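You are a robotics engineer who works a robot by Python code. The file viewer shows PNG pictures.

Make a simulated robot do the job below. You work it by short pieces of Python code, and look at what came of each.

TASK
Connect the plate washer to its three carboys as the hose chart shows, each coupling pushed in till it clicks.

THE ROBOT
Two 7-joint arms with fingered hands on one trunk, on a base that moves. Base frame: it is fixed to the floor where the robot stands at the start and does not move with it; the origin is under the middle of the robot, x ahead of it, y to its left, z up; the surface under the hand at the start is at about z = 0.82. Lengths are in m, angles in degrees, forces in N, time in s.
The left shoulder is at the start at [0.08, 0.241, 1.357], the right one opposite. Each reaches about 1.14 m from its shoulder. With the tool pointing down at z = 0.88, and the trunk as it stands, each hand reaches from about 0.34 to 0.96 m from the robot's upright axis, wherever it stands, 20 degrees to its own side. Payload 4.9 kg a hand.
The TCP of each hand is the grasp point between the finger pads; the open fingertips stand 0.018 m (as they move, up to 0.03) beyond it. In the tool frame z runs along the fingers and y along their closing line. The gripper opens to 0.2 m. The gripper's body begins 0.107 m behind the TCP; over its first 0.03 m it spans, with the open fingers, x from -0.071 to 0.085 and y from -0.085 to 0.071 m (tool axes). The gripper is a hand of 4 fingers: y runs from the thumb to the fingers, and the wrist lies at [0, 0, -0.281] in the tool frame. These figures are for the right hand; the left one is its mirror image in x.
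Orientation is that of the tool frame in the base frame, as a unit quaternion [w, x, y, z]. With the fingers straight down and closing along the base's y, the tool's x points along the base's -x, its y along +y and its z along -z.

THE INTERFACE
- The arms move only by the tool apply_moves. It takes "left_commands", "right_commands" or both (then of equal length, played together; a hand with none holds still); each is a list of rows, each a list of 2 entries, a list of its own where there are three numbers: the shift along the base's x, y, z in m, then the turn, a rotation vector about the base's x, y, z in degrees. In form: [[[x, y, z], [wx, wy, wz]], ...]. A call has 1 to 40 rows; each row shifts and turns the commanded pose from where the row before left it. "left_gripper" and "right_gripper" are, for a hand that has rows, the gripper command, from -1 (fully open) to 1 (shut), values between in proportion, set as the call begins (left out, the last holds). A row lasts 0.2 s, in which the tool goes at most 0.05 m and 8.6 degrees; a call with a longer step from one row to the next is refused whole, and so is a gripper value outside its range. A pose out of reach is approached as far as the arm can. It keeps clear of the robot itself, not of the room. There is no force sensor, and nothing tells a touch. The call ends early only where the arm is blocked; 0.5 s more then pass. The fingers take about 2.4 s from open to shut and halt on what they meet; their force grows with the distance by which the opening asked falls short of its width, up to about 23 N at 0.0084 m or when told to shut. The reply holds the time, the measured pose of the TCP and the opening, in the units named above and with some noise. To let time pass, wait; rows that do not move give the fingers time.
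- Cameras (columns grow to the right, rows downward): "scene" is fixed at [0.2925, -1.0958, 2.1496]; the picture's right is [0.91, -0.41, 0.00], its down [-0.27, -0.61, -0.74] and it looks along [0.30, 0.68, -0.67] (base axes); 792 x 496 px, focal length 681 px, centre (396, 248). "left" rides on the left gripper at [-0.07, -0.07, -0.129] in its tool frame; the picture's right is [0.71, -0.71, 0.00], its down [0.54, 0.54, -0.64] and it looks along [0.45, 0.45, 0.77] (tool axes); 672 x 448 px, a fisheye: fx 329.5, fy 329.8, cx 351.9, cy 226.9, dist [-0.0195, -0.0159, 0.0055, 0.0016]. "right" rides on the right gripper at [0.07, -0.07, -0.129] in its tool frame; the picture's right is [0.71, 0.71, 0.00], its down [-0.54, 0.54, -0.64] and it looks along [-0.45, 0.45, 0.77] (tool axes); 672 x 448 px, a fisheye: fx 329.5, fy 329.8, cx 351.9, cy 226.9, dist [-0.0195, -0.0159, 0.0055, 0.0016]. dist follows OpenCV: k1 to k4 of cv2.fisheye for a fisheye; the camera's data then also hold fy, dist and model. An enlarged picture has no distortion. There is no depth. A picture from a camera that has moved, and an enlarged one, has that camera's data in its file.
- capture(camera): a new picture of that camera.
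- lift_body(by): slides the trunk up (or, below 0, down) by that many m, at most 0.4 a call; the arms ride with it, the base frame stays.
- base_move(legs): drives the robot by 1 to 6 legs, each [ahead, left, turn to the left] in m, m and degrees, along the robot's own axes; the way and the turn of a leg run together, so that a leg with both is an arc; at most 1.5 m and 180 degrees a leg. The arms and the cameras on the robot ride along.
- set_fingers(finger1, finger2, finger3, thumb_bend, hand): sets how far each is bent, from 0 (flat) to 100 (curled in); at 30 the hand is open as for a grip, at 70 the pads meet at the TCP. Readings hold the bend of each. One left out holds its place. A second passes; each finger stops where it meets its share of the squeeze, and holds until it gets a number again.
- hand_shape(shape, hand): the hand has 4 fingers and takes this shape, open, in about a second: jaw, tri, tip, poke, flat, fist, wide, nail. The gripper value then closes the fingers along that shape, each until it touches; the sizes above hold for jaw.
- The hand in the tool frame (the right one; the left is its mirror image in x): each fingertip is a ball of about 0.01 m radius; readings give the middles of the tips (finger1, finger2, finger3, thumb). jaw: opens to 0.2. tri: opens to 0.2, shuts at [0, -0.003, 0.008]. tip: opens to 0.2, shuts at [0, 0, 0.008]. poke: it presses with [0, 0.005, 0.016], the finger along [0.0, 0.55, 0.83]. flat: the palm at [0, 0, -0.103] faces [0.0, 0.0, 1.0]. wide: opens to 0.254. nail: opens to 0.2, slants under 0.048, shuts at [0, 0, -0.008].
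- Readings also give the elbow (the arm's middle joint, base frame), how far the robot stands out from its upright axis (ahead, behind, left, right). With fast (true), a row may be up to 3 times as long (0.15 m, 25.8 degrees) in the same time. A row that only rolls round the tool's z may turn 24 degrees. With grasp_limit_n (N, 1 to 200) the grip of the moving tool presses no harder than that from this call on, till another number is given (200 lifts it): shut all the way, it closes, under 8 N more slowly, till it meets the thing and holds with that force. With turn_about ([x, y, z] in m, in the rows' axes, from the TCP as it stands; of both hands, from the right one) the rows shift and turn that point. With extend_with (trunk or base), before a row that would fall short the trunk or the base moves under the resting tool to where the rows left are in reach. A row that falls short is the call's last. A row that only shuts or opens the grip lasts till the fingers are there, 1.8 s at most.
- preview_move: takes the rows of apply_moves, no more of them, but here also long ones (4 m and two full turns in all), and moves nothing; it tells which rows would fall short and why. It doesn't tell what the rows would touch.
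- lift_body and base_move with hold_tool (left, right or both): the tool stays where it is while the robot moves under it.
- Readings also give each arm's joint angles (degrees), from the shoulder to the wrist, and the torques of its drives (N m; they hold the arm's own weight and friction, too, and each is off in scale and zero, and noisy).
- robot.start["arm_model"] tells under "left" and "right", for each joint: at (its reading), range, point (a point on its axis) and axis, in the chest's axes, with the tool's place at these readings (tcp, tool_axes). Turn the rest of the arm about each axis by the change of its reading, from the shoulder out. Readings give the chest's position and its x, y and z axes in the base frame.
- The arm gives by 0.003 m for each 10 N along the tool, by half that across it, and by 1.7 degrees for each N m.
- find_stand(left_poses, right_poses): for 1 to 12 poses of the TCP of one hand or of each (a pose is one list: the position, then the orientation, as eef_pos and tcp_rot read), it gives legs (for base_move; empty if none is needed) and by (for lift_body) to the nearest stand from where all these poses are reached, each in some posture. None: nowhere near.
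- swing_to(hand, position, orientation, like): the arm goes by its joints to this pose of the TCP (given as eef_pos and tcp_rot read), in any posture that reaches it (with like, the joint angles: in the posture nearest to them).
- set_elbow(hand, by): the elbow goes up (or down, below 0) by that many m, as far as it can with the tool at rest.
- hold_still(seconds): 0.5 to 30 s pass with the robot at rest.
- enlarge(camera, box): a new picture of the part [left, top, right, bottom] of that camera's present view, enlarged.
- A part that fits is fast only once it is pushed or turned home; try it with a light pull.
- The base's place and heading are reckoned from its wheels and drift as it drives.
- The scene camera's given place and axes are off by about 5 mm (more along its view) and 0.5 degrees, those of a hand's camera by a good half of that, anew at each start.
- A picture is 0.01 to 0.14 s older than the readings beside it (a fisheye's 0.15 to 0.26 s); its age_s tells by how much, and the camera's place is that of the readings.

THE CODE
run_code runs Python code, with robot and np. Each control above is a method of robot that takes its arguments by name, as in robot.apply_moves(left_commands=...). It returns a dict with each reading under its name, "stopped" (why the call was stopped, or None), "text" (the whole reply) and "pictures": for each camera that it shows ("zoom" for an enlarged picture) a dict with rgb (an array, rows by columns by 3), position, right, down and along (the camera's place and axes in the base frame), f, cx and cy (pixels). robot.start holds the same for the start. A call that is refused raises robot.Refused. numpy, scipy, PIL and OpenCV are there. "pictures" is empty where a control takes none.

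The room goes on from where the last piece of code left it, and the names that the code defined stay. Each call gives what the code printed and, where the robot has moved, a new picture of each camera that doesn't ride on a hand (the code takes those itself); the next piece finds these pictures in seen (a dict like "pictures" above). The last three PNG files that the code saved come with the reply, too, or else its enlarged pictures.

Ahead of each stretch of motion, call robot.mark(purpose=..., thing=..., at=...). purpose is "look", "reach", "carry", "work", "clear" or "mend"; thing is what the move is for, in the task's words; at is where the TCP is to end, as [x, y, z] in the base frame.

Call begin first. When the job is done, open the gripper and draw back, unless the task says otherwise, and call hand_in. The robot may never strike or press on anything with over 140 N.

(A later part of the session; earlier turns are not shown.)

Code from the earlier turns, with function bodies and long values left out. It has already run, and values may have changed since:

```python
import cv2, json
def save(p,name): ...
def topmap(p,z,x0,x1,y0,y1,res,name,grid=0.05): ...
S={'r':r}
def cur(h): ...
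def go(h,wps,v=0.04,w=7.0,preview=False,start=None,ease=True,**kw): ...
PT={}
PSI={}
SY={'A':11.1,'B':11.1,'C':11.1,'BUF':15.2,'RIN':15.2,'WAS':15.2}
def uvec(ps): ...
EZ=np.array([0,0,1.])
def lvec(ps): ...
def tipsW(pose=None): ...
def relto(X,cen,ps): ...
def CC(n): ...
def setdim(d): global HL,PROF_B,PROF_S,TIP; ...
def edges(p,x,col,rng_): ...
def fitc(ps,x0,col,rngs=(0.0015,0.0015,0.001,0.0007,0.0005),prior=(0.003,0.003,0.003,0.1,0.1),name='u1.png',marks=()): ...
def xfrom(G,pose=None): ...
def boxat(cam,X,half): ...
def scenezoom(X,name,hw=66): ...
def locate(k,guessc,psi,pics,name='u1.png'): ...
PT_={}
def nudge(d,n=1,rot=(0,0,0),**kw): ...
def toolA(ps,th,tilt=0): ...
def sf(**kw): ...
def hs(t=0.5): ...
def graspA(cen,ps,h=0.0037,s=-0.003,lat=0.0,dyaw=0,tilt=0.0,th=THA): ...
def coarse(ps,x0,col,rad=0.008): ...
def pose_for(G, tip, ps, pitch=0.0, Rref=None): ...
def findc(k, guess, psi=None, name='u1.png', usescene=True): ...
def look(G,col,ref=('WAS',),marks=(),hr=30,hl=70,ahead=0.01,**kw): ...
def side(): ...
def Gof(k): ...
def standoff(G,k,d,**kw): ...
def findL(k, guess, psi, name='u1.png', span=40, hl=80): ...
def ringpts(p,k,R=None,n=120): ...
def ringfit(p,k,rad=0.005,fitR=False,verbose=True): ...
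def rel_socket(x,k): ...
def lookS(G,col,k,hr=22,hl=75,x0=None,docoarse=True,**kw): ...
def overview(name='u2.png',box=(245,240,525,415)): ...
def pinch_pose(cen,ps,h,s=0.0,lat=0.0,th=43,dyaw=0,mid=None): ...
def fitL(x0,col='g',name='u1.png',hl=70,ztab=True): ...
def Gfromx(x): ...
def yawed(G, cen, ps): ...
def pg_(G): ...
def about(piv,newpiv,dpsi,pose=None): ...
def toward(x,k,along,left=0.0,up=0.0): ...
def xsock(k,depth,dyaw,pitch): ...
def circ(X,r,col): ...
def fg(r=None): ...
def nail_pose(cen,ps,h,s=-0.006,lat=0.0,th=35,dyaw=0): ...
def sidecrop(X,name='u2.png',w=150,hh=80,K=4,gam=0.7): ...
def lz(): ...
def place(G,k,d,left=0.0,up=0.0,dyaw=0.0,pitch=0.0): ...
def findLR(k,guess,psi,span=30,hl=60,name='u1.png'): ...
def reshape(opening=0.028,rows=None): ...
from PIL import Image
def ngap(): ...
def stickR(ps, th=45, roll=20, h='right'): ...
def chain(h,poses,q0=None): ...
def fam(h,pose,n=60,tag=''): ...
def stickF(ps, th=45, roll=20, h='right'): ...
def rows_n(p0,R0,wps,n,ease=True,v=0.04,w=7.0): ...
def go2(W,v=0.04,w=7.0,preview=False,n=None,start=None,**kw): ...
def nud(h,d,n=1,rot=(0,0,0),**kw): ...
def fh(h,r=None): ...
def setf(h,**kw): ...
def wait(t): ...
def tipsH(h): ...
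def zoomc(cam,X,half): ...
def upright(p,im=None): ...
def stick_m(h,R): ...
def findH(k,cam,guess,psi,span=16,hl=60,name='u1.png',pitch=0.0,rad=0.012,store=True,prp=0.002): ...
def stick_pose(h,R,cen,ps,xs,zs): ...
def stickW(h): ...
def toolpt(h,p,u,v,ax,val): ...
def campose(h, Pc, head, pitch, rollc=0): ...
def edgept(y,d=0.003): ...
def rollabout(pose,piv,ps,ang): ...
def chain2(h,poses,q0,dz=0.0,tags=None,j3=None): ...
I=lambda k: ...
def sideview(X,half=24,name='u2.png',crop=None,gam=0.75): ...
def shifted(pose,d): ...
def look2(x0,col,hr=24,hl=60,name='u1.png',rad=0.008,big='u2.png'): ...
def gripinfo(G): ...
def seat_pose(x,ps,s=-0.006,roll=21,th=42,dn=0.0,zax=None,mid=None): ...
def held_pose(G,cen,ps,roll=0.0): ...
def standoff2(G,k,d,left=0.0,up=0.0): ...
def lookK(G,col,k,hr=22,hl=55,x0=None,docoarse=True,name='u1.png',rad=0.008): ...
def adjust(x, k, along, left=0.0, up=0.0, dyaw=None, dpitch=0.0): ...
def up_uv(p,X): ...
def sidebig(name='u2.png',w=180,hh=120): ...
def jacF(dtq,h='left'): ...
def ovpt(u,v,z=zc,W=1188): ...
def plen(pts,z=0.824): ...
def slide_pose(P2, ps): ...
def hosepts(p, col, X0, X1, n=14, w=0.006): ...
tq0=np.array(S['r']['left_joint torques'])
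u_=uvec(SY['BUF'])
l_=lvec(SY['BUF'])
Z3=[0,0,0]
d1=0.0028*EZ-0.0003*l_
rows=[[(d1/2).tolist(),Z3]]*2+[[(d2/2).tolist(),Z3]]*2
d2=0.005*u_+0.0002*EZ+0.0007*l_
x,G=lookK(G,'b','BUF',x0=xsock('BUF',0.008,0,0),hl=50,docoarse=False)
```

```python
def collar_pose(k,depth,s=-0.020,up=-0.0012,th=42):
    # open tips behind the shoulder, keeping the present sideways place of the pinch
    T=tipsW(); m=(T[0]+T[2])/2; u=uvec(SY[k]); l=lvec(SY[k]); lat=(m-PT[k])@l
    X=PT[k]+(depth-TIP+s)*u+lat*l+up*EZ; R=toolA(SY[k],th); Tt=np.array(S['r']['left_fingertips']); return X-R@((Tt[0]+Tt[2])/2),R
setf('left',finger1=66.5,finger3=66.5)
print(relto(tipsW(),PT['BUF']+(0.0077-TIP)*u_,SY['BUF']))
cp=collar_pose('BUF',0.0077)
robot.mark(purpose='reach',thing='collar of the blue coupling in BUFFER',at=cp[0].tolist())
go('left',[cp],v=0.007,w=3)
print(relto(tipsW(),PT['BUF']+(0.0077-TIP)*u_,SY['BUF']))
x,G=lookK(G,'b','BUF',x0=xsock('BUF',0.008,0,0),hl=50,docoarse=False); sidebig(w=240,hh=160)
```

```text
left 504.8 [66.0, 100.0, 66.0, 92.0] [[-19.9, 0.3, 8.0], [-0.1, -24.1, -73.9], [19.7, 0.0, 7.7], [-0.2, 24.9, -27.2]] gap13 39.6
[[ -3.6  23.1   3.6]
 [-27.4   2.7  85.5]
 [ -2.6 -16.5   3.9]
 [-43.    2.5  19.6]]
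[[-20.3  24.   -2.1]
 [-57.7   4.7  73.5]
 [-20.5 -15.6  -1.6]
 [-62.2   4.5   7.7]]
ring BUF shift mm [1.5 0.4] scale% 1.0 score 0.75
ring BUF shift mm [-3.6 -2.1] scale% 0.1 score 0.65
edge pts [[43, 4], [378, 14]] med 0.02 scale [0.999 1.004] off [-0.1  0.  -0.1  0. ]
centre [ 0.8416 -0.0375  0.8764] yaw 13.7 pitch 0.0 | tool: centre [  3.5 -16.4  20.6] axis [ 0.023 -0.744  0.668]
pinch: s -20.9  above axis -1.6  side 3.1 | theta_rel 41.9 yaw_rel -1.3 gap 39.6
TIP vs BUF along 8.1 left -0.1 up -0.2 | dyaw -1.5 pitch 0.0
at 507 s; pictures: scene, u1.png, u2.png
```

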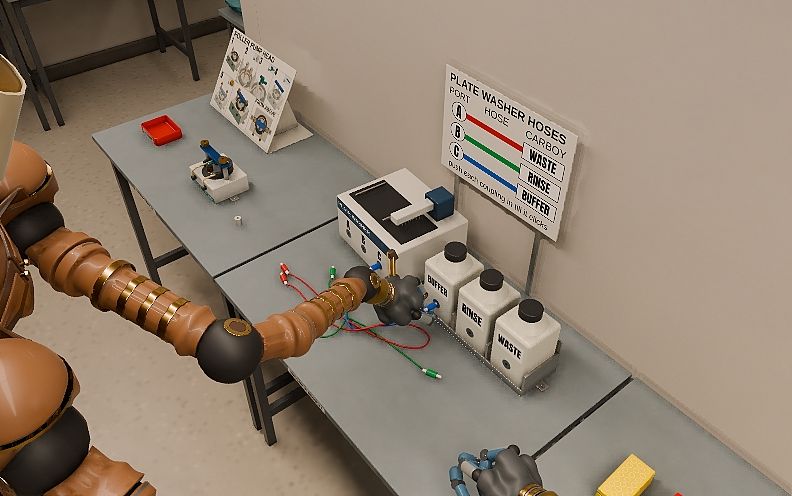

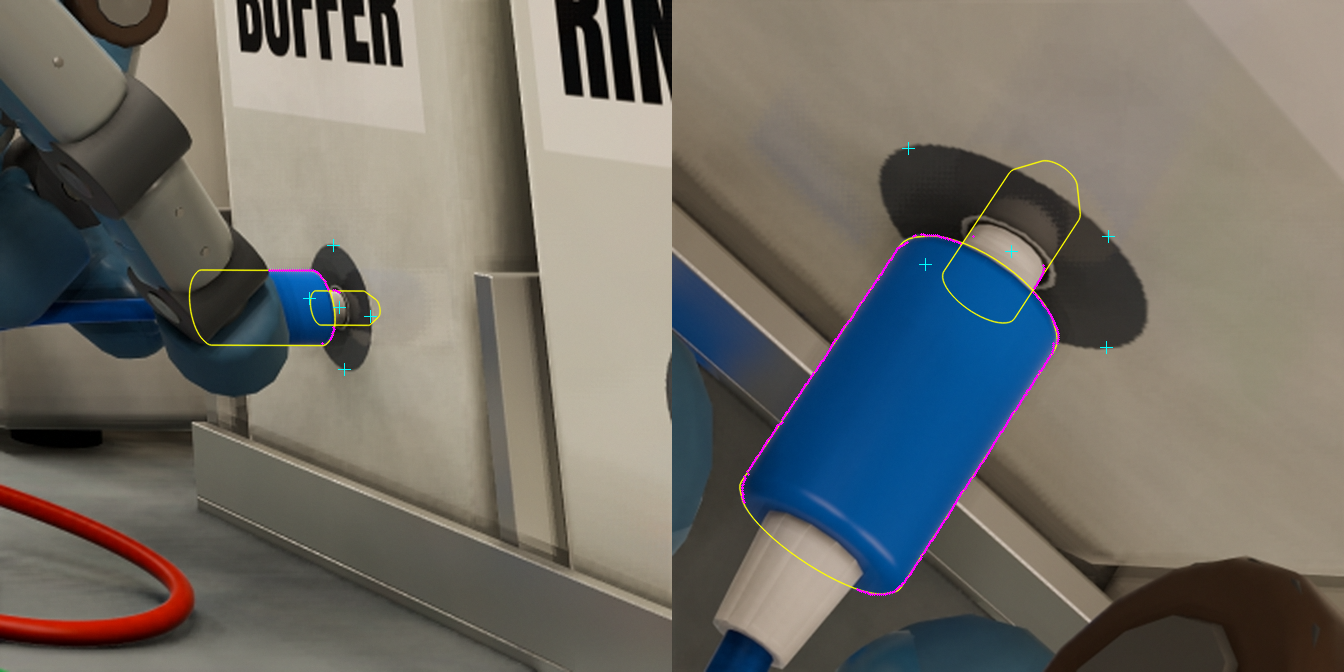

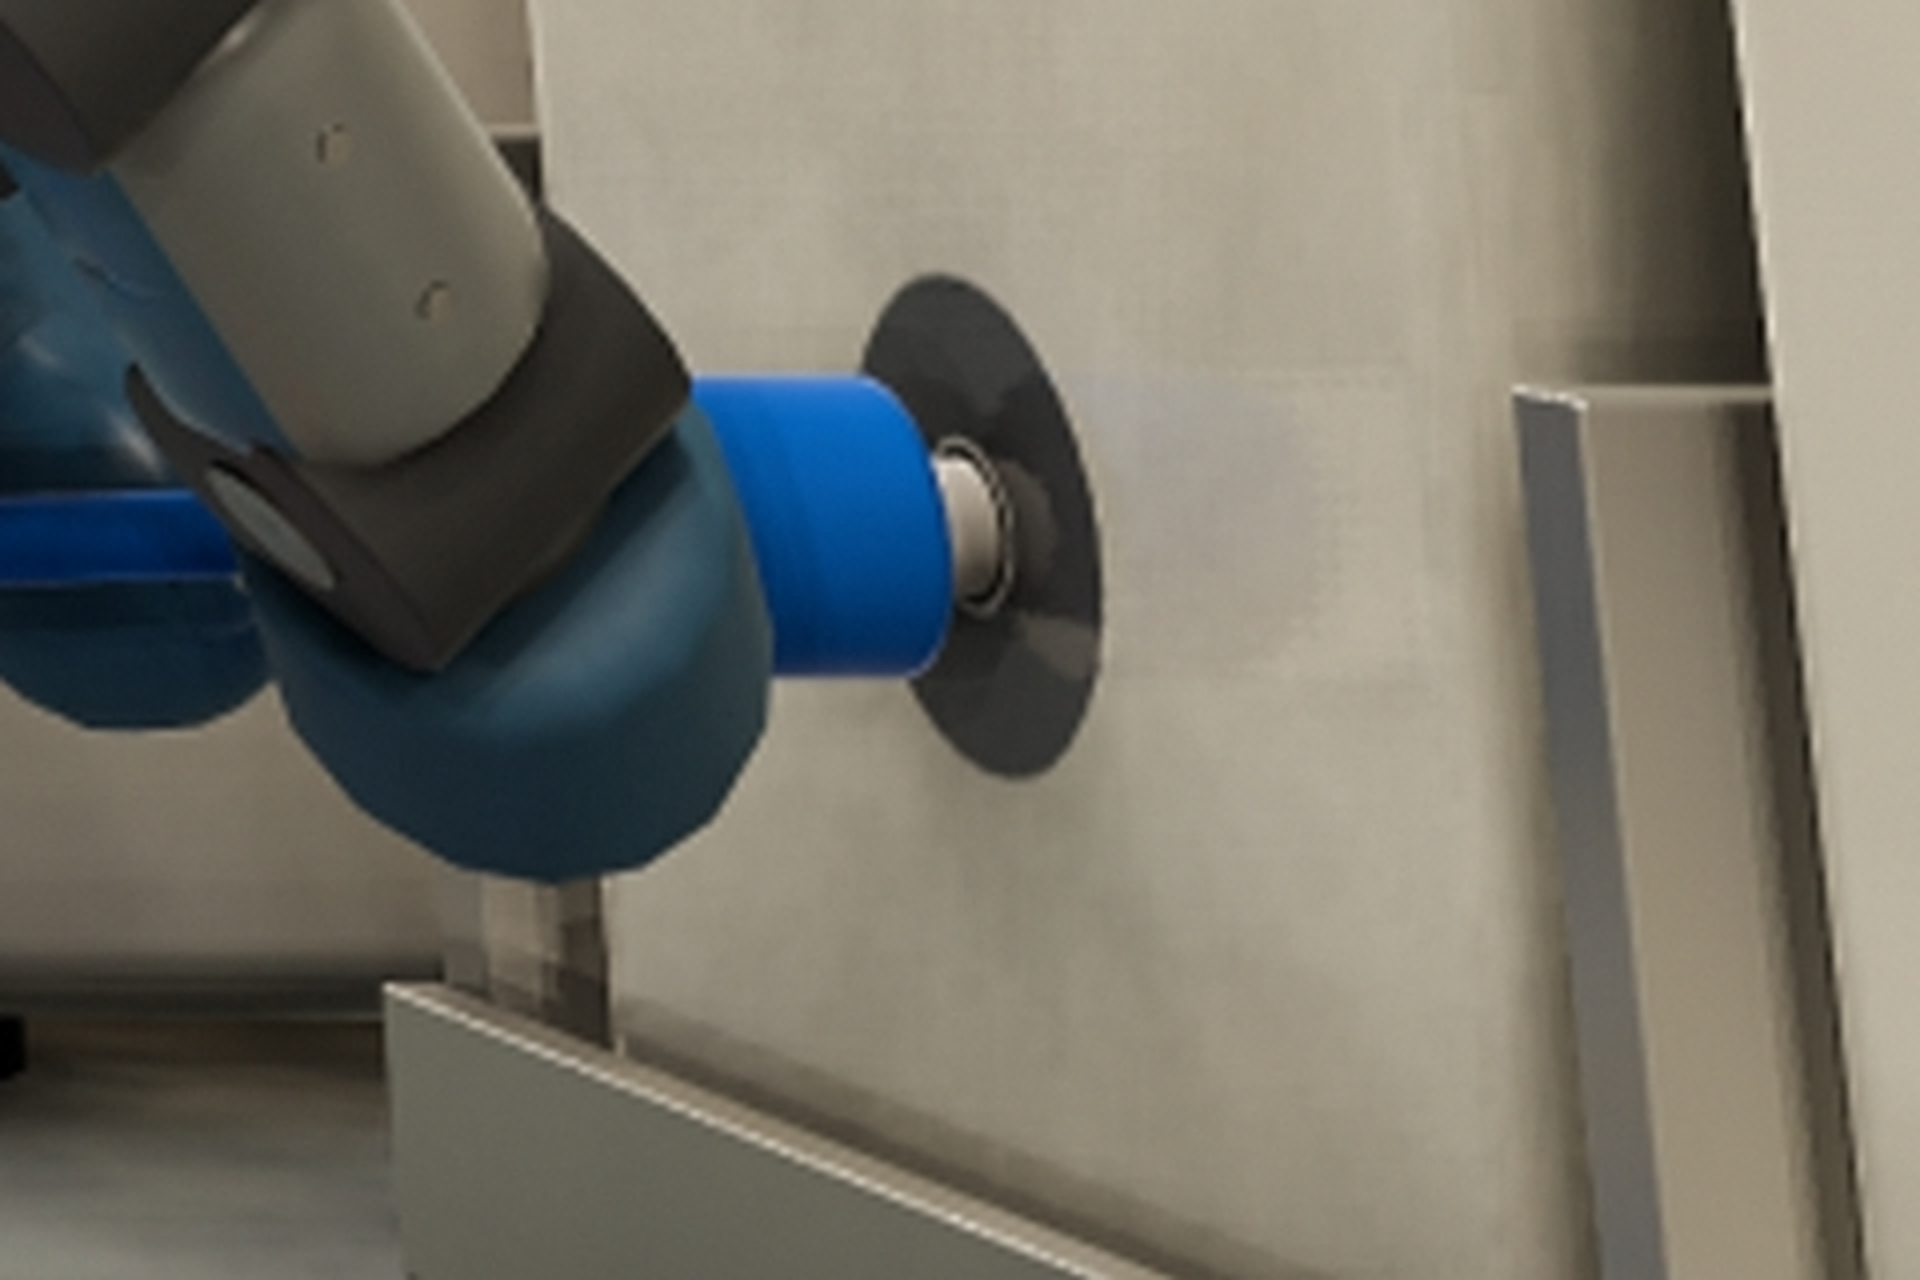

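```python
nud('left',0.0015*u_,1)
tq0=np.array(S['r']['left_joint torques'])
setf('left',finger1=90,finger3=90)
print(relto(tipsW(),PT['BUF']+(0.008-TIP)*u_,SY['BUF']),jacF(np.array(S['r']['left_joint torques'])-tq0))
robot.mark(purpose='work',thing='blue coupling into BUFFER',at=(cur('left')[0]+0.008*u_).tolist())
nud('left',0.010*u_+0.0006*EZ,4)
fh('left'); print(relto(tipsW(),PT['BUF']+(0.008-TIP)*u_,SY['BUF']),jacF(np.array(S['r']['left_joint torques'])-tq0))
x,G=lookK(G,'b','BUF',x0=xsock('BUF',0.009,0,0),hl=50,docoarse=False); sidebig()
```

```text
left 508.6 [71.0, 100.0, 71.0, 91.0] [[-10.4, -0.3, 3.4], [0.0, -24.1, -74.3], [10.5, -0.4, 3.9], [-0.2, 24.9, -27.2]] gap13 20.9
[[-20.8  14.9   0.6]
 [-55.    4.7  74.3]
 [-20.5  -6.    0.3]
 [-60.1   4.8   6.6]] [1.4778 0.4667 0.9561]
left 509.9 [71.0, 100.0, 71.0, 93.0] [[-12.1, 3.3, 2.7], [0.0, -22.7, -73.3], [10.7, 4.0, 3.2], [-0.2, 24.9, -27.2]] gap13 22.8
[[-19.8  16.4  -0.3]
 [-50.9   4.5  73.8]
 [-20.1  -6.4  -1.1]
 [-55.8   4.6   7.7]] [11.6885  2.0731  0.0953]
ring BUF shift mm [0.8 0.4] scale% 0.6 score 0.74
ring BUF shift mm [-2.5 -2.2] scale% 0.8 score 0.65
edge pts [[46, 4], [285, 15]] med 0.02 scale [0.992 1.003] off [-0.  0. -0.  0.]
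centre [ 0.8418 -0.0372  0.8755] yaw 13.7 pitch 2.7 | tool: centre [  3.5 -11.3  16.8] axis [ 0.023 -0.777  0.628]
pinch: s -20.4  above axis 1.4  side 3.7 | theta_rel 39.0 yaw_rel -1.3 gap 22.8
TIP vs BUF along 8.4 left 0.1 up 0.1 | dyaw -1.5 pitch 2.7
at 510 s; pictures: scene, u1.png, u2.png
```

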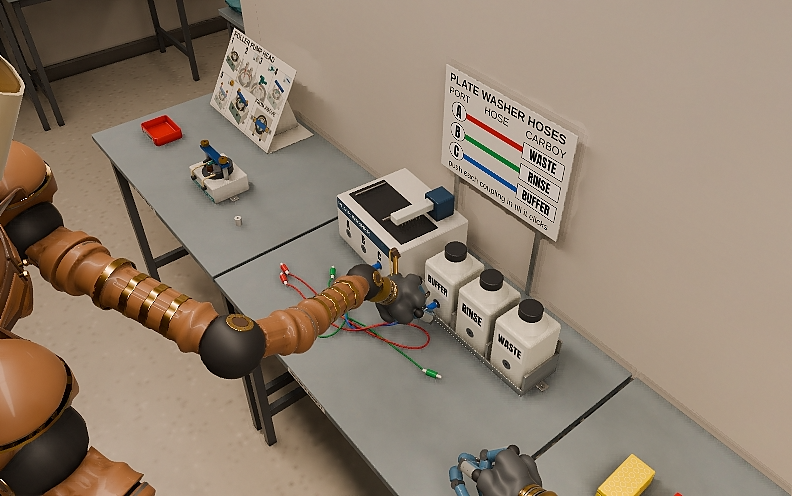

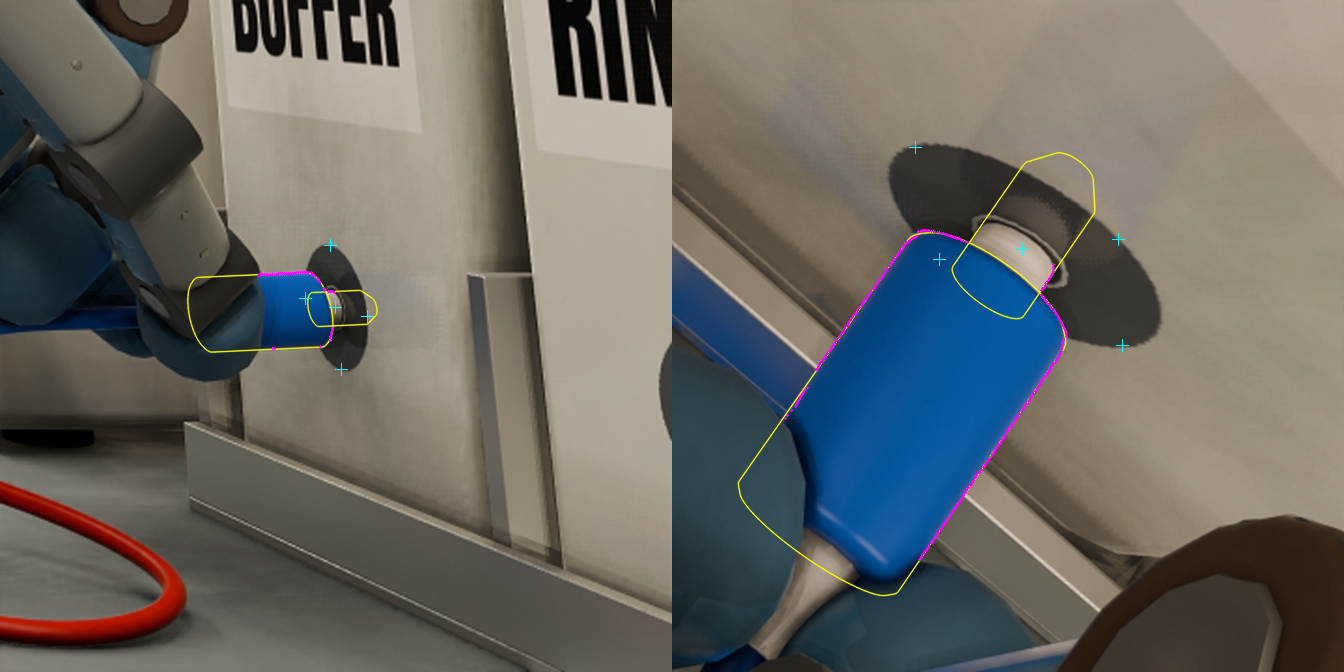

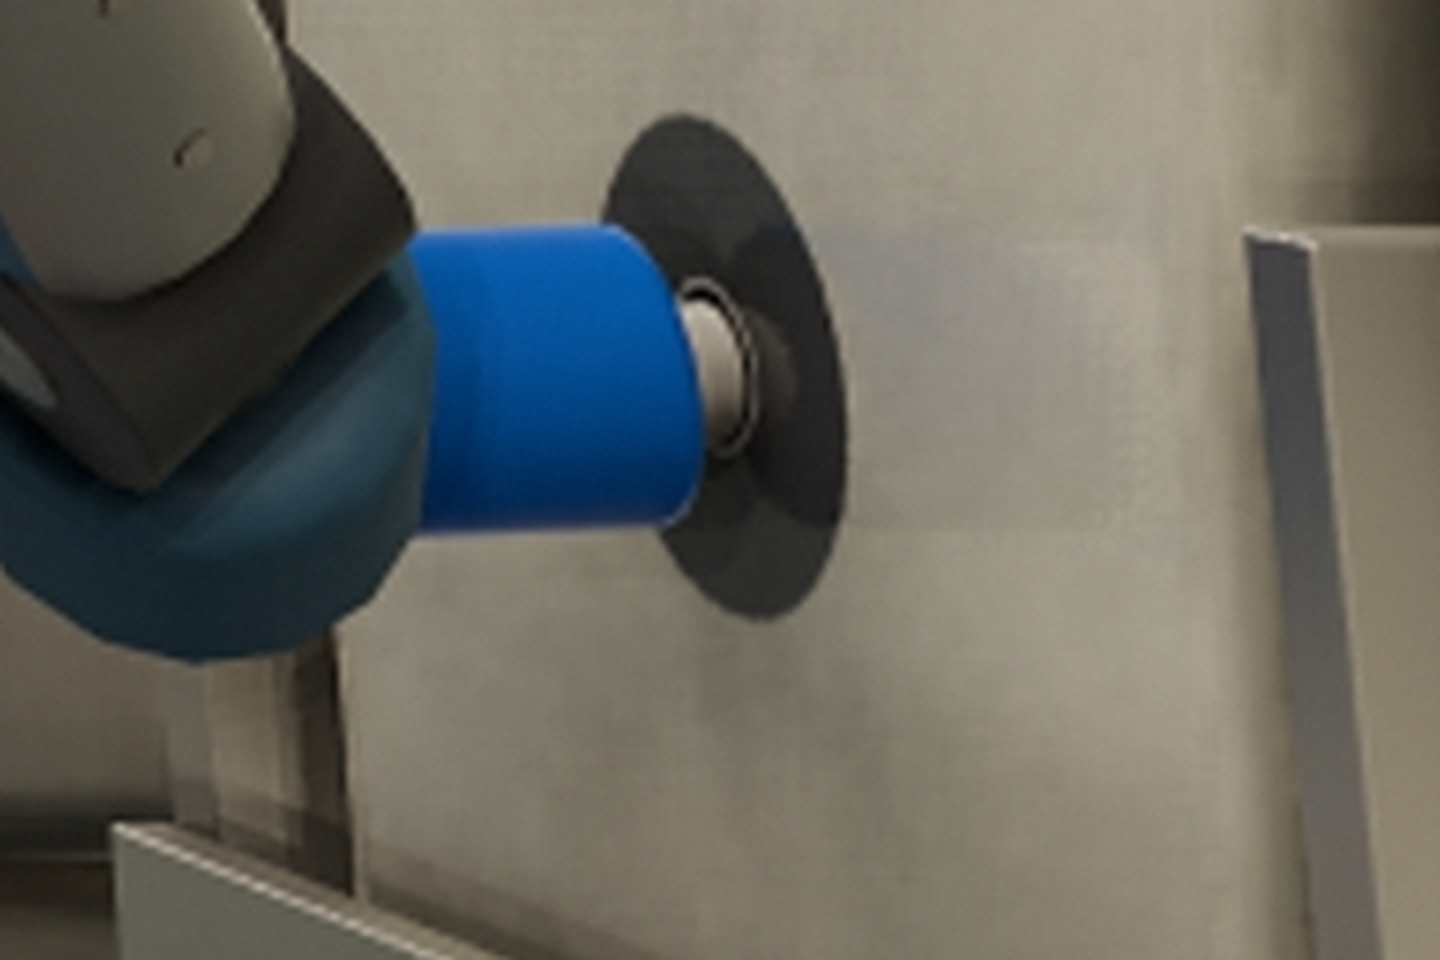

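```python
d1=0.002*u_+0.0022*EZ-0.0006*l_; d2=0.0065*u_+0.0012*EZ
rows=[[(d1/2).tolist(),Z3]]*2+[[(d2/3).tolist(),Z3]]*3
S['r']=robot.apply_moves(left_commands=rows)
fh('left'); print(relto(tipsW(),PT['BUF']+(0.008-TIP)*u_,SY['BUF']),jacF(np.array(S['r']['left_joint torques'])-tq0))
x,G=lookK(G,'b','BUF',x0=xsock('BUF',0.012,0,0),hl=50,docoarse=False); sidebig()
```

```text
left 511.4 [71.0, 100.0, 71.0, 93.0] [[-12.1, 6.0, 2.8], [0.0, -22.7, -73.3], [11.1, 6.2, 2.9], [-0.2, 24.9, -27.2]] gap13 23.2
[[-12.8  15.9   1.4]
 [-41.7   4.1  77.5]
 [-12.9  -7.3   1.3]
 [-46.8   4.2  11.4]] [16.5587  3.1725  1.4417]
ring BUF shift mm [0.6 0.1] scale% 1.0 score 0.74
ring BUF shift mm [-2.5 -2.6] scale% 1.4 score 0.48
edge pts [[34, 0], [272, 0]] med 0.02 scale [1.001 1.006] off [-0.1  0.  -0.1  0. ]
centre [ 0.8464 -0.0363  0.8764] yaw 14.4 pitch 1.1 | tool: centre [ 3.4 -6.4 15.9] axis [ 0.011 -0.762  0.648]
pinch: s -18.0  above axis 1.9  side 3.7 | theta_rel 40.4 yaw_rel -0.6 gap 23.2
TIP vs BUF along 13.1 left 0.0 up 0.3 | dyaw -0.8 pitch 1.1
at 511 s; pictures: scene, u1.png, u2.png
```

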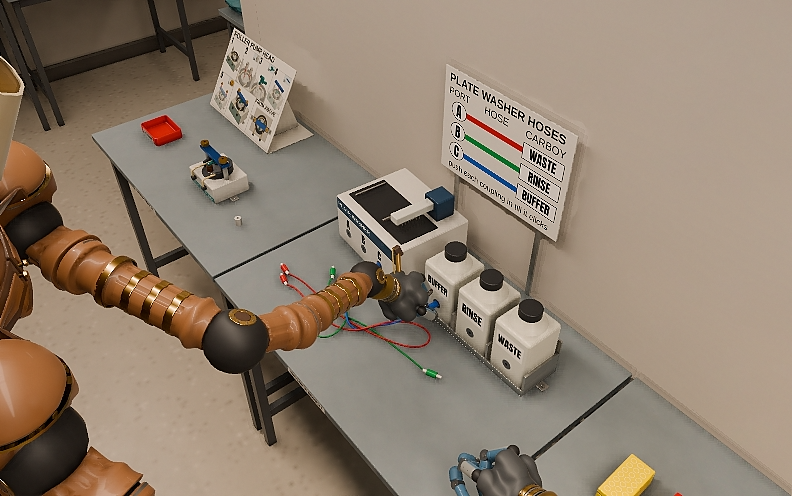

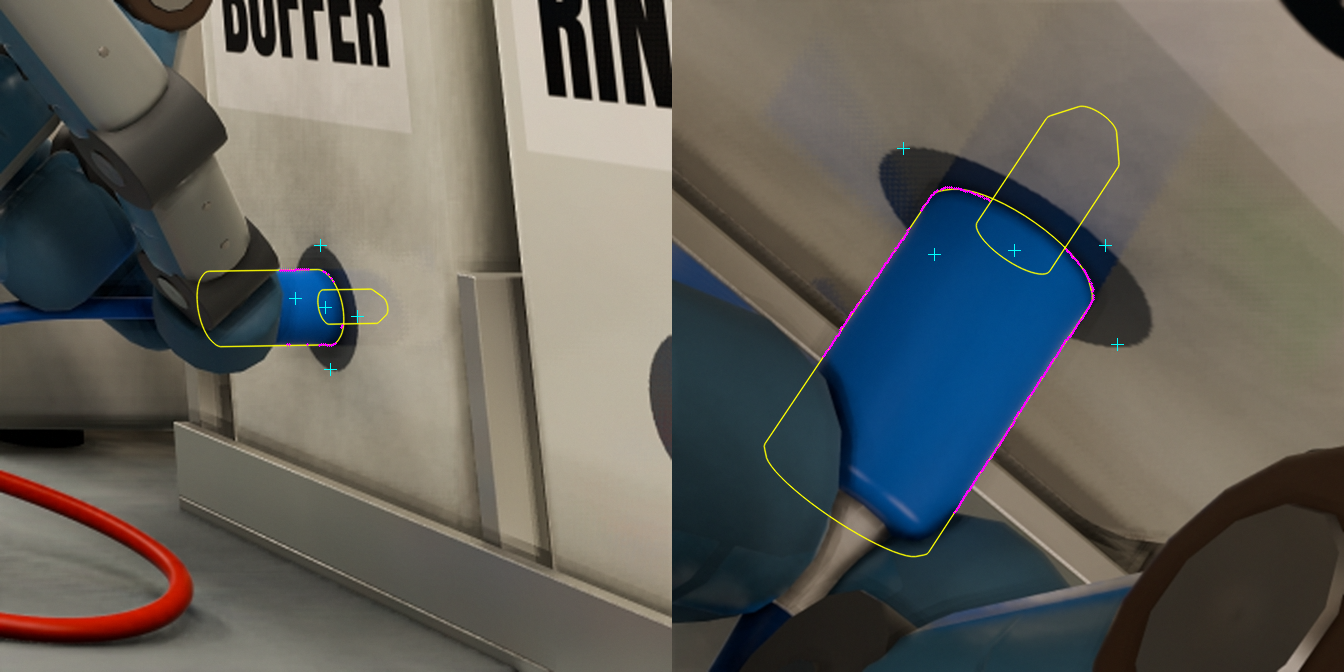

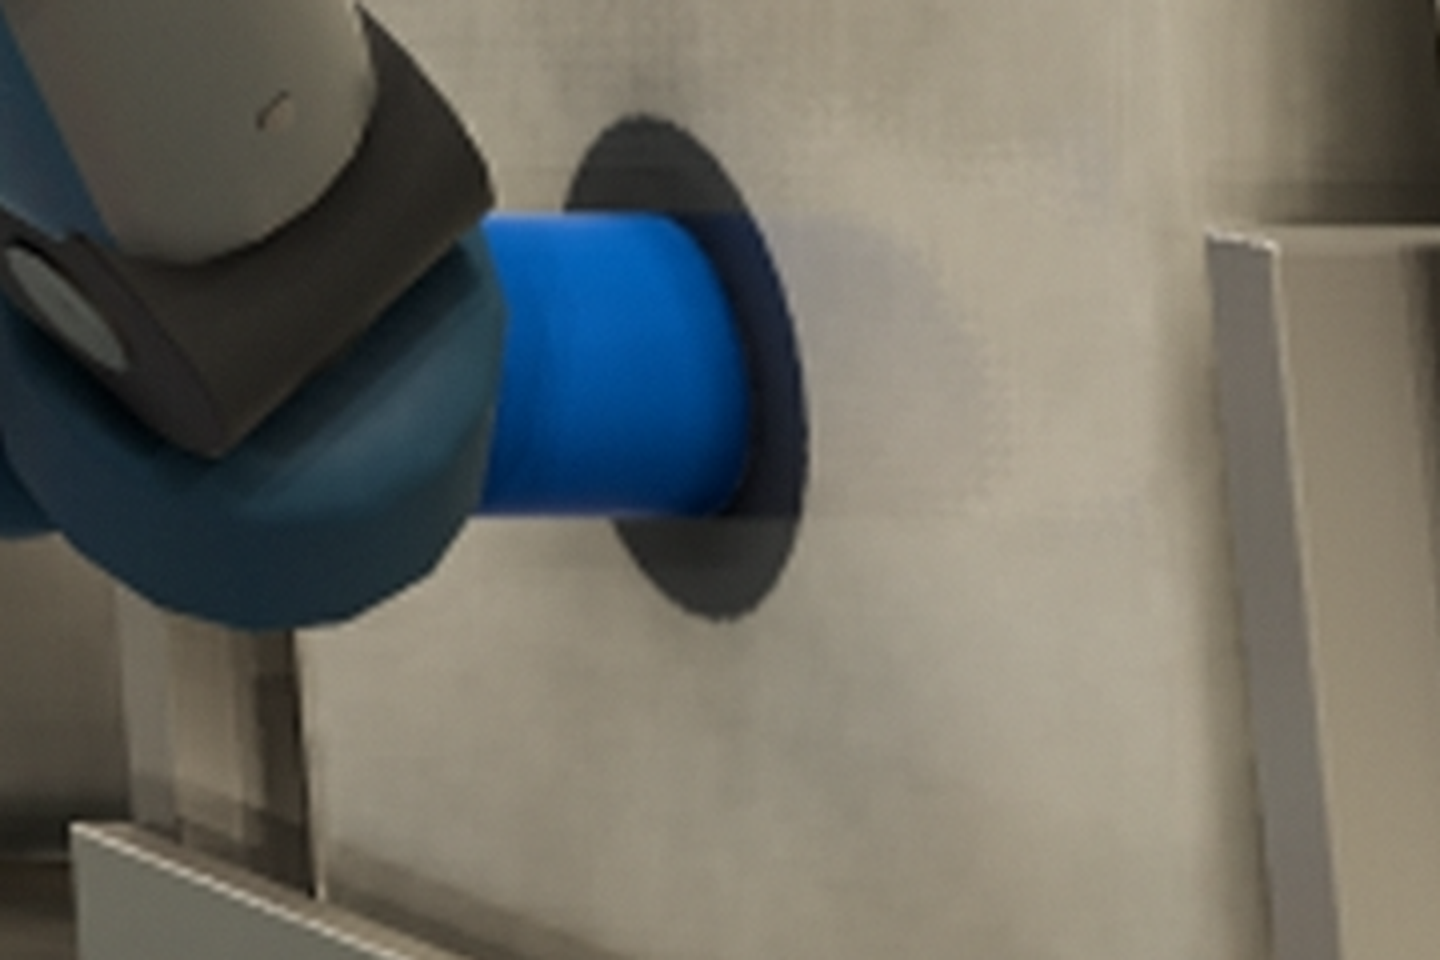

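```python
rows=[[(0.0025*u_+0.0003*EZ).tolist(),Z3],[Z3,Z3],[Z3,Z3]]+[[((-0.019*u_-0.003*EZ)/5).tolist(),Z3]]*5
robot.mark(purpose='work',thing='blue coupling in BUFFER, pressed and tried with a light pull',at=(cur('left')[0]-0.008*u_).tolist())
S['r']=robot.apply_moves(left_commands=rows)
fh('left'); print(relto(tipsW(),PT['BUF']+(0.0128-TIP)*u_,SY['BUF']),jacF(np.array(S['r']['left_joint torques'])-tq0))
x,G=lookK(G,'b','BUF',x0=xsock('BUF',0.0128,0,0),hl=50,docoarse=False)
overview('u2.png',box=(300,265,480,390))
topmap(CC('ov'),0.8237,0.56,0.90,-0.26,0.14,0.00035,'u3.png',grid=0.02)
```

```text
left 513.7 [73.0, 100.0, 73.0, 93.0] [[-8.0, -1.1, 1.3], [0.0, -22.7, -73.3], [8.6, -0.8, 1.1], [-0.2, 24.9, -27.2]] gap13 16.6
[[-26.5  13.    6.2]
 [-60.5   5.3  76. ]
 [-26.9  -3.6   6.2]
 [-64.9   5.3   9.9]] [ 1.8953  0.4982 -2.9614]
ring BUF shift mm [1.7 1.2] scale% 1.1 score 0.75
ring BUF shift mm [-1.9 -1. ] scale% 1.8 score 0.65
edge pts [[46, 0], [285, 0]] med 0.03 scale [0.995 1.02 ] off [ 0.1 -0.2  0.2 -0.1]
centre [ 0.8464 -0.0362  0.8763] yaw 14.8 pitch 1.3 | tool: centre [  4.5 -16.7  24.1] axis [ 0.005 -0.757  0.653]
pinch: s -26.9  above axis 7.0  side 4.1 | theta_rel 40.8 yaw_rel -0.3 gap 16.6
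TIP vs BUF along 13.1 left 0.3 up 0.3 | dyaw -0.4 pitch 1.3
at 514 s; pictures: scene, u1.png, u2.png, u3.png
```

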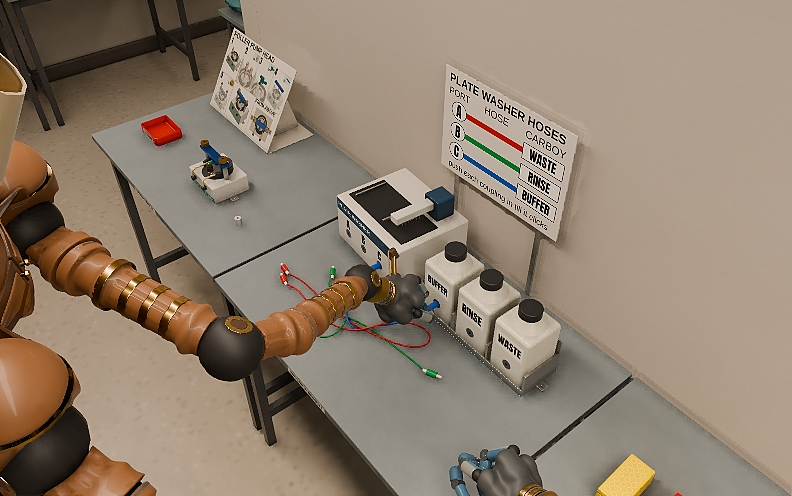

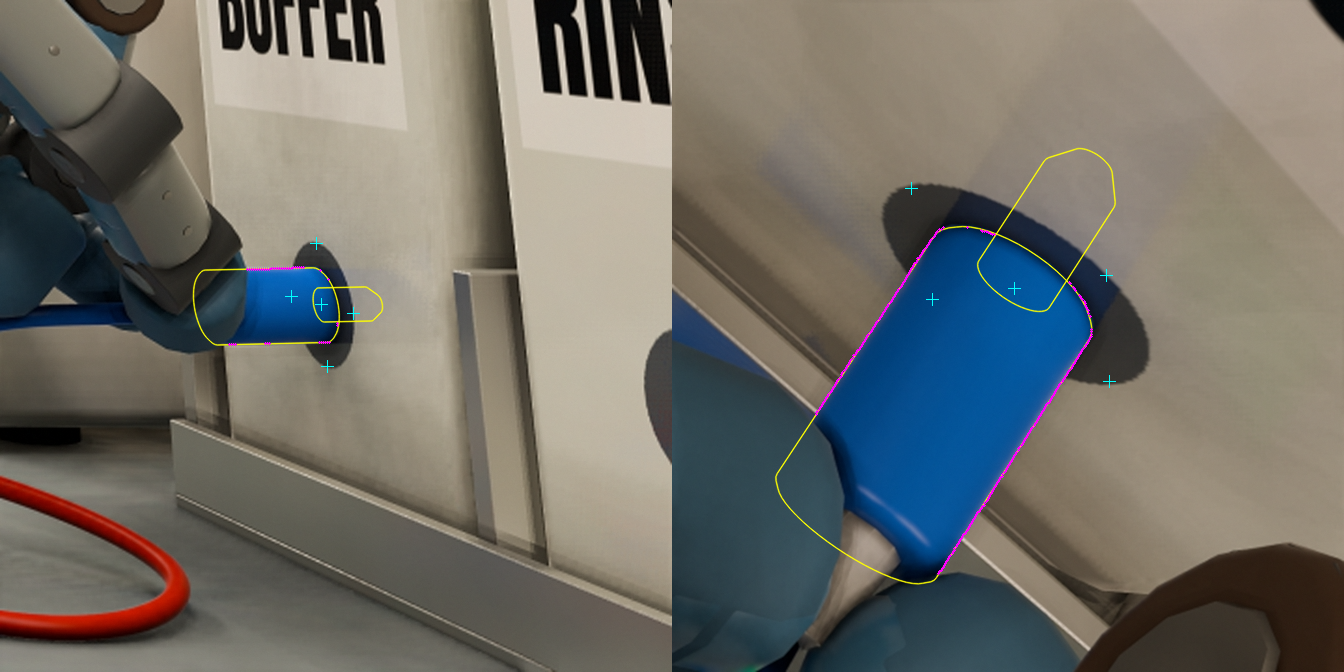

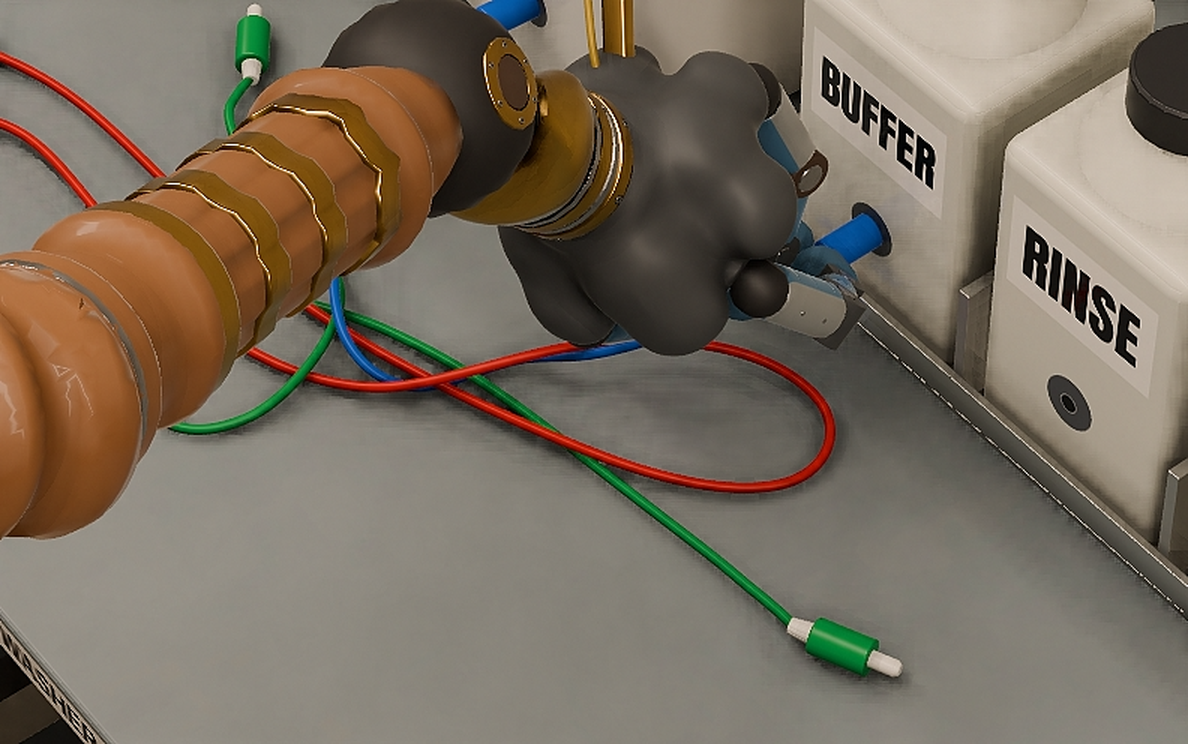

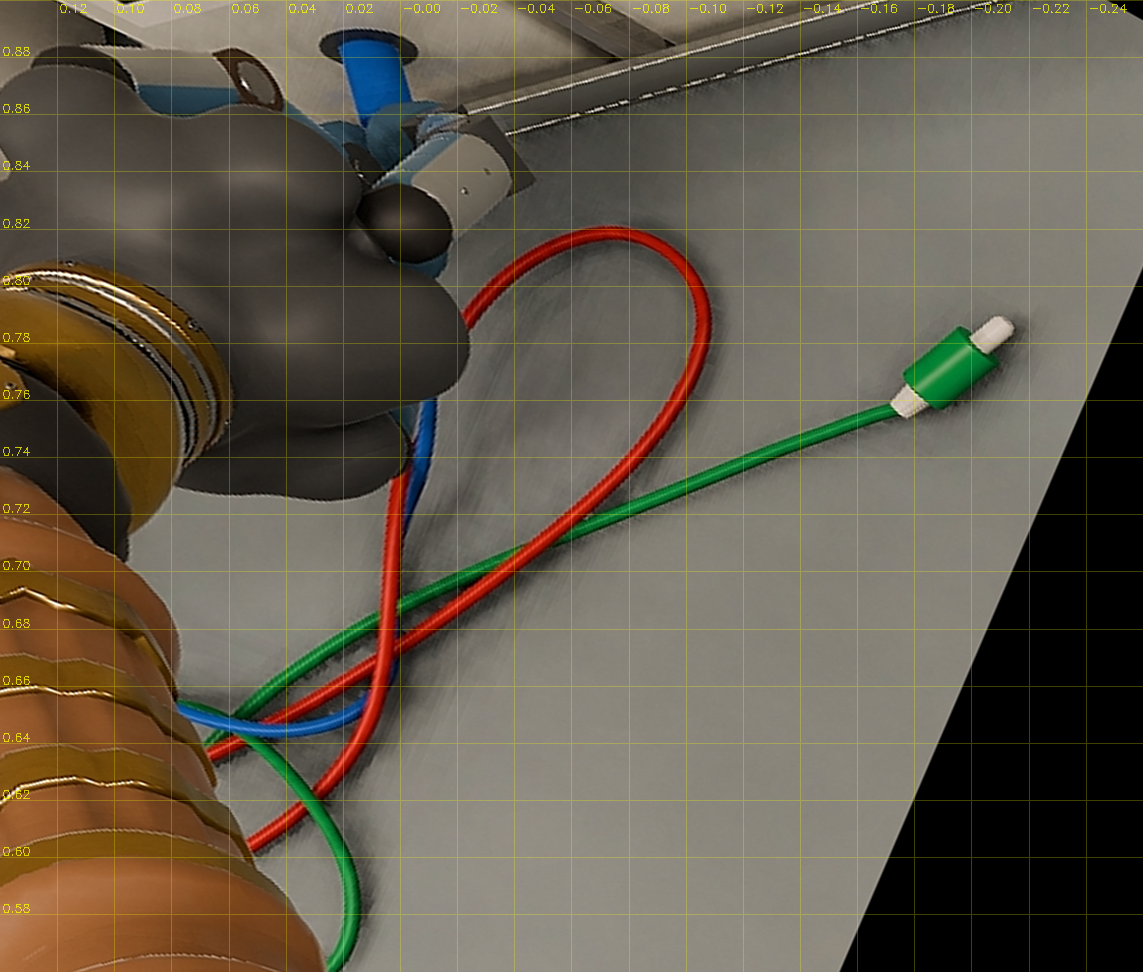

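```python
x=findH('g2','right',[0.768,-0.193],-52,span=16,hl=30,name='u3.png',rad=0.012)
c=PT_['g2']; ps=PSI['g2']
p0,R0=cur('left')
robot.mark(purpose='clear',thing='blue coupling in BUFFER',at=(p0+0.03*EZ).tolist())
setf('left',finger1=66,finger3=66)
hov=shifted(pinch_pose(c,ps,0.0045,s=-0.005,th=40),0.016*EZ)
w1=(p0-0.015*u_+0.03*EZ,R0); w2=(np.array([0.775,-0.125,0.895]),toolA(-25,40))
robot.mark(purpose='reach',thing='green coupling for RINSE',at=hov[0].tolist())
go('left',[w1,w2,hov],v=0.03,w=7)
fh('left')
x,G=look2(np.r_[c,np.radians(ps),0],'g',hr=30,hl=55,big=None)
print(relto(tipsW(),x[:3],np.degrees(x[3])))
overview('u2.png',box=(320,285,480,390))
```

```text
edge pts [[216, 39]] med 0.01 scale [1.018] off [-0.   0.1]
g2 right [ 0.7679 -0.1923  0.829 ] [-50.3   0.1]
left 515.0 [66.0, 100.0, 66.0, 92.0] [[-18.3, -0.3, 9.2], [0.0, -22.7, -73.3], [20.0, 0.9, 8.1], [-0.2, 24.9, -27.2]] gap13 38.3
left 518.1 [66.0, 100.0, 66.0, 90.0] [[-20.4, 0.5, 7.2], [0.8, -24.3, -73.9], [19.1, -0.3, 8.6], [-0.2, 24.9, -27.2]] gap13 39.5
coarse shift [ 0.4 -3.   0.5] [0.0008, 0.0008]
edge pts [[200, 58], [228, 79]] med 0.05 scale [1.009 0.987] off [ 0.1  0.1 -0.  -0. ]
centre [ 0.7681 -0.1944  0.8295] yaw -50.8 pitch 0.2 | tool: centre [ 3.1  6.6 29.3] axis [ 0.013 -0.769  0.64 ]
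pinch: s -8.7  above axis 20.6  side 3.7 | theta_rel 39.8 yaw_rel -0.7 gap 39.5
[[ -9.8  23.4  20.9]
 [-42.7   1.5  98.9]
 [ -7.8 -16.1  20.2]
 [-50.4   2.6  31.5]]
at 518 s; pictures: scene, u3.png, u1.png, u2.png
```

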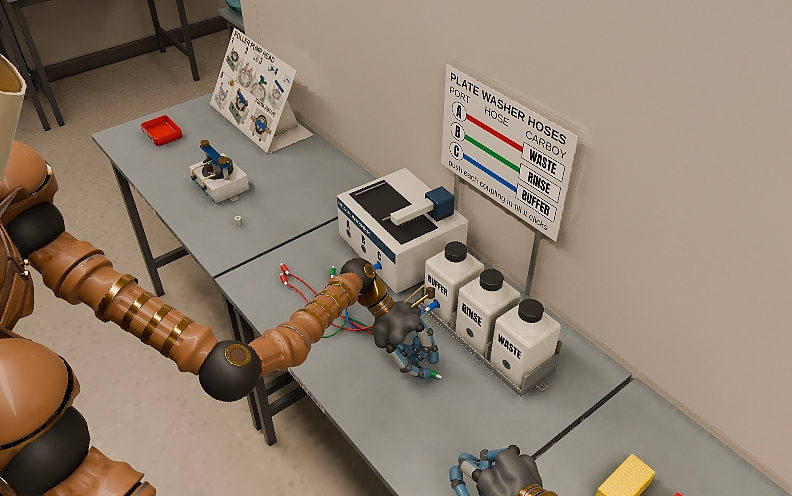

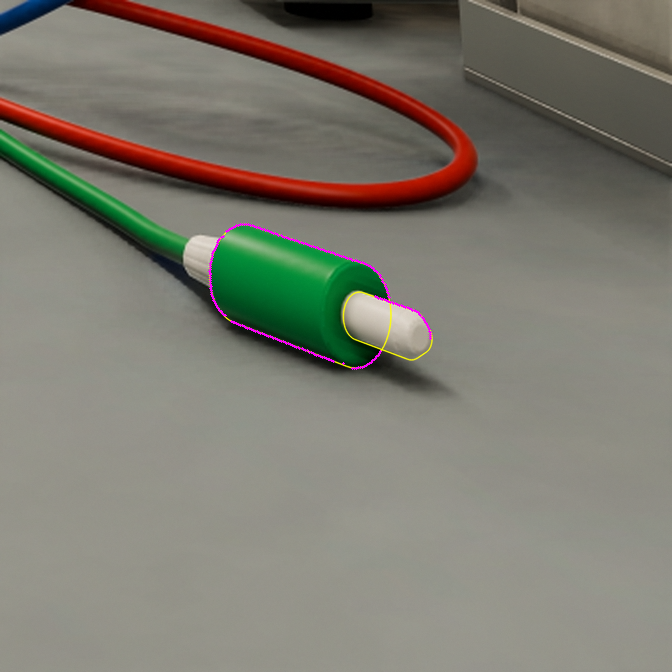

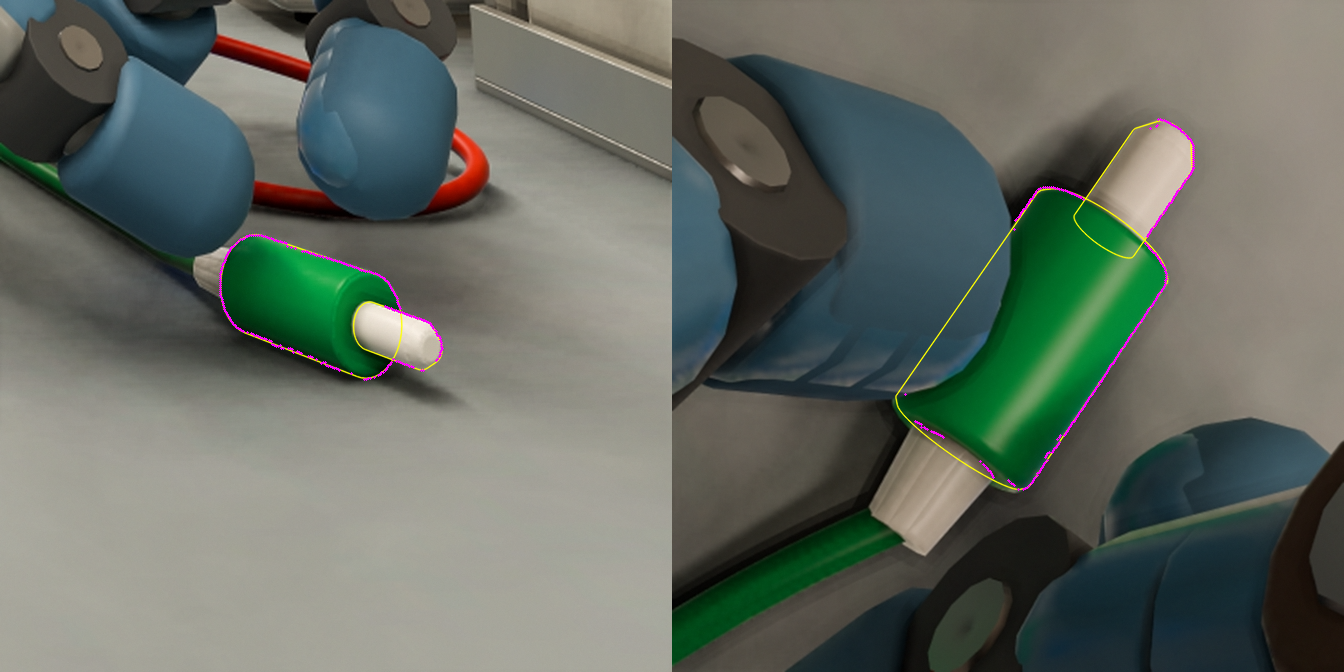

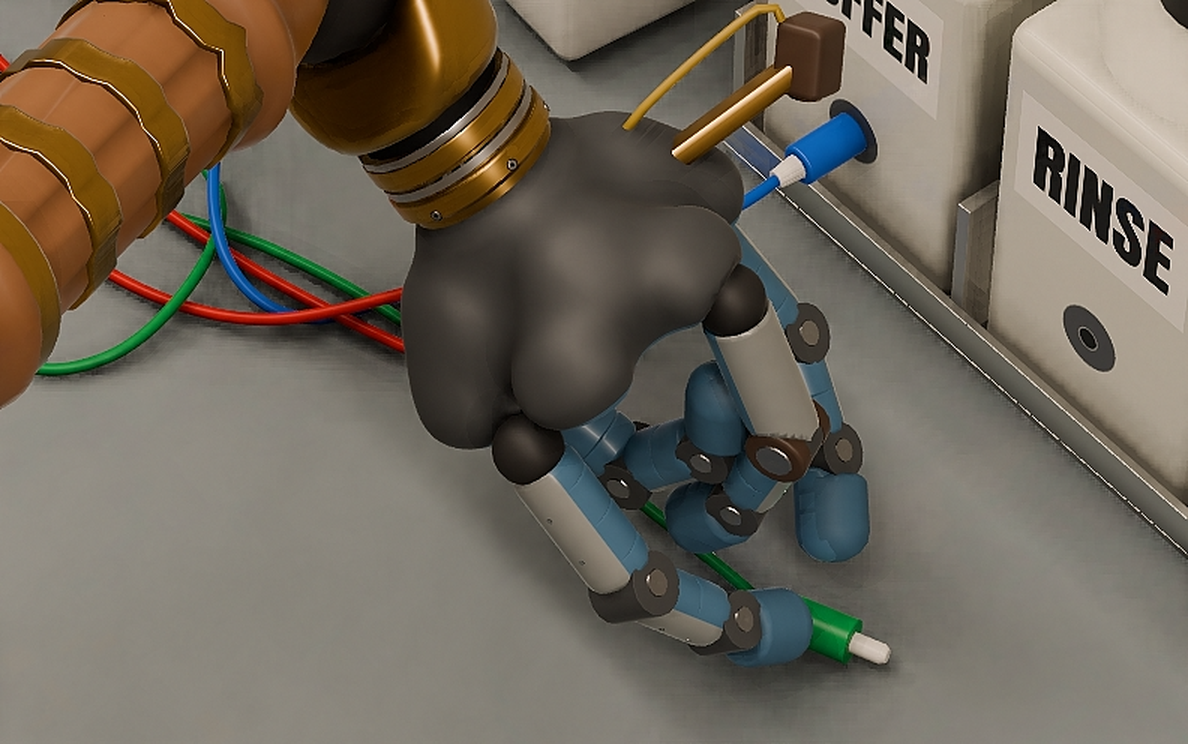

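```python
XU=np.array([0.80,-0.098,0.824])
plU=zoomc('left',XU,75); prU=zoomc('right',XU,34)
def hosemap(ps,X,z=0.8239,half=0.04,name='u2.png',marks=()):
    ims=[]
    for p in ps:
        im=topmap(p,z,X[0]-half,X[0]+half,X[1]-half,X[1]+half,half/300,'tmp.png',grid=0.01)
        for M in marks: cv2.drawMarker(im,(int((X[1]+half-M[1])/(half/300)),int((X[0]+half-M[0])/(half/300))),(0,255,255),cv2.MARKER_CROSS,14,1)
        ims.append(im[:600,:600])
    Image.fromarray(np.hstack(ims)).save(name)
hosemap([plU,prU],XU)
save(plU,'u1.png')
```

```text
at 518 s; pictures: tmp.png, u2.png, u1.png
```

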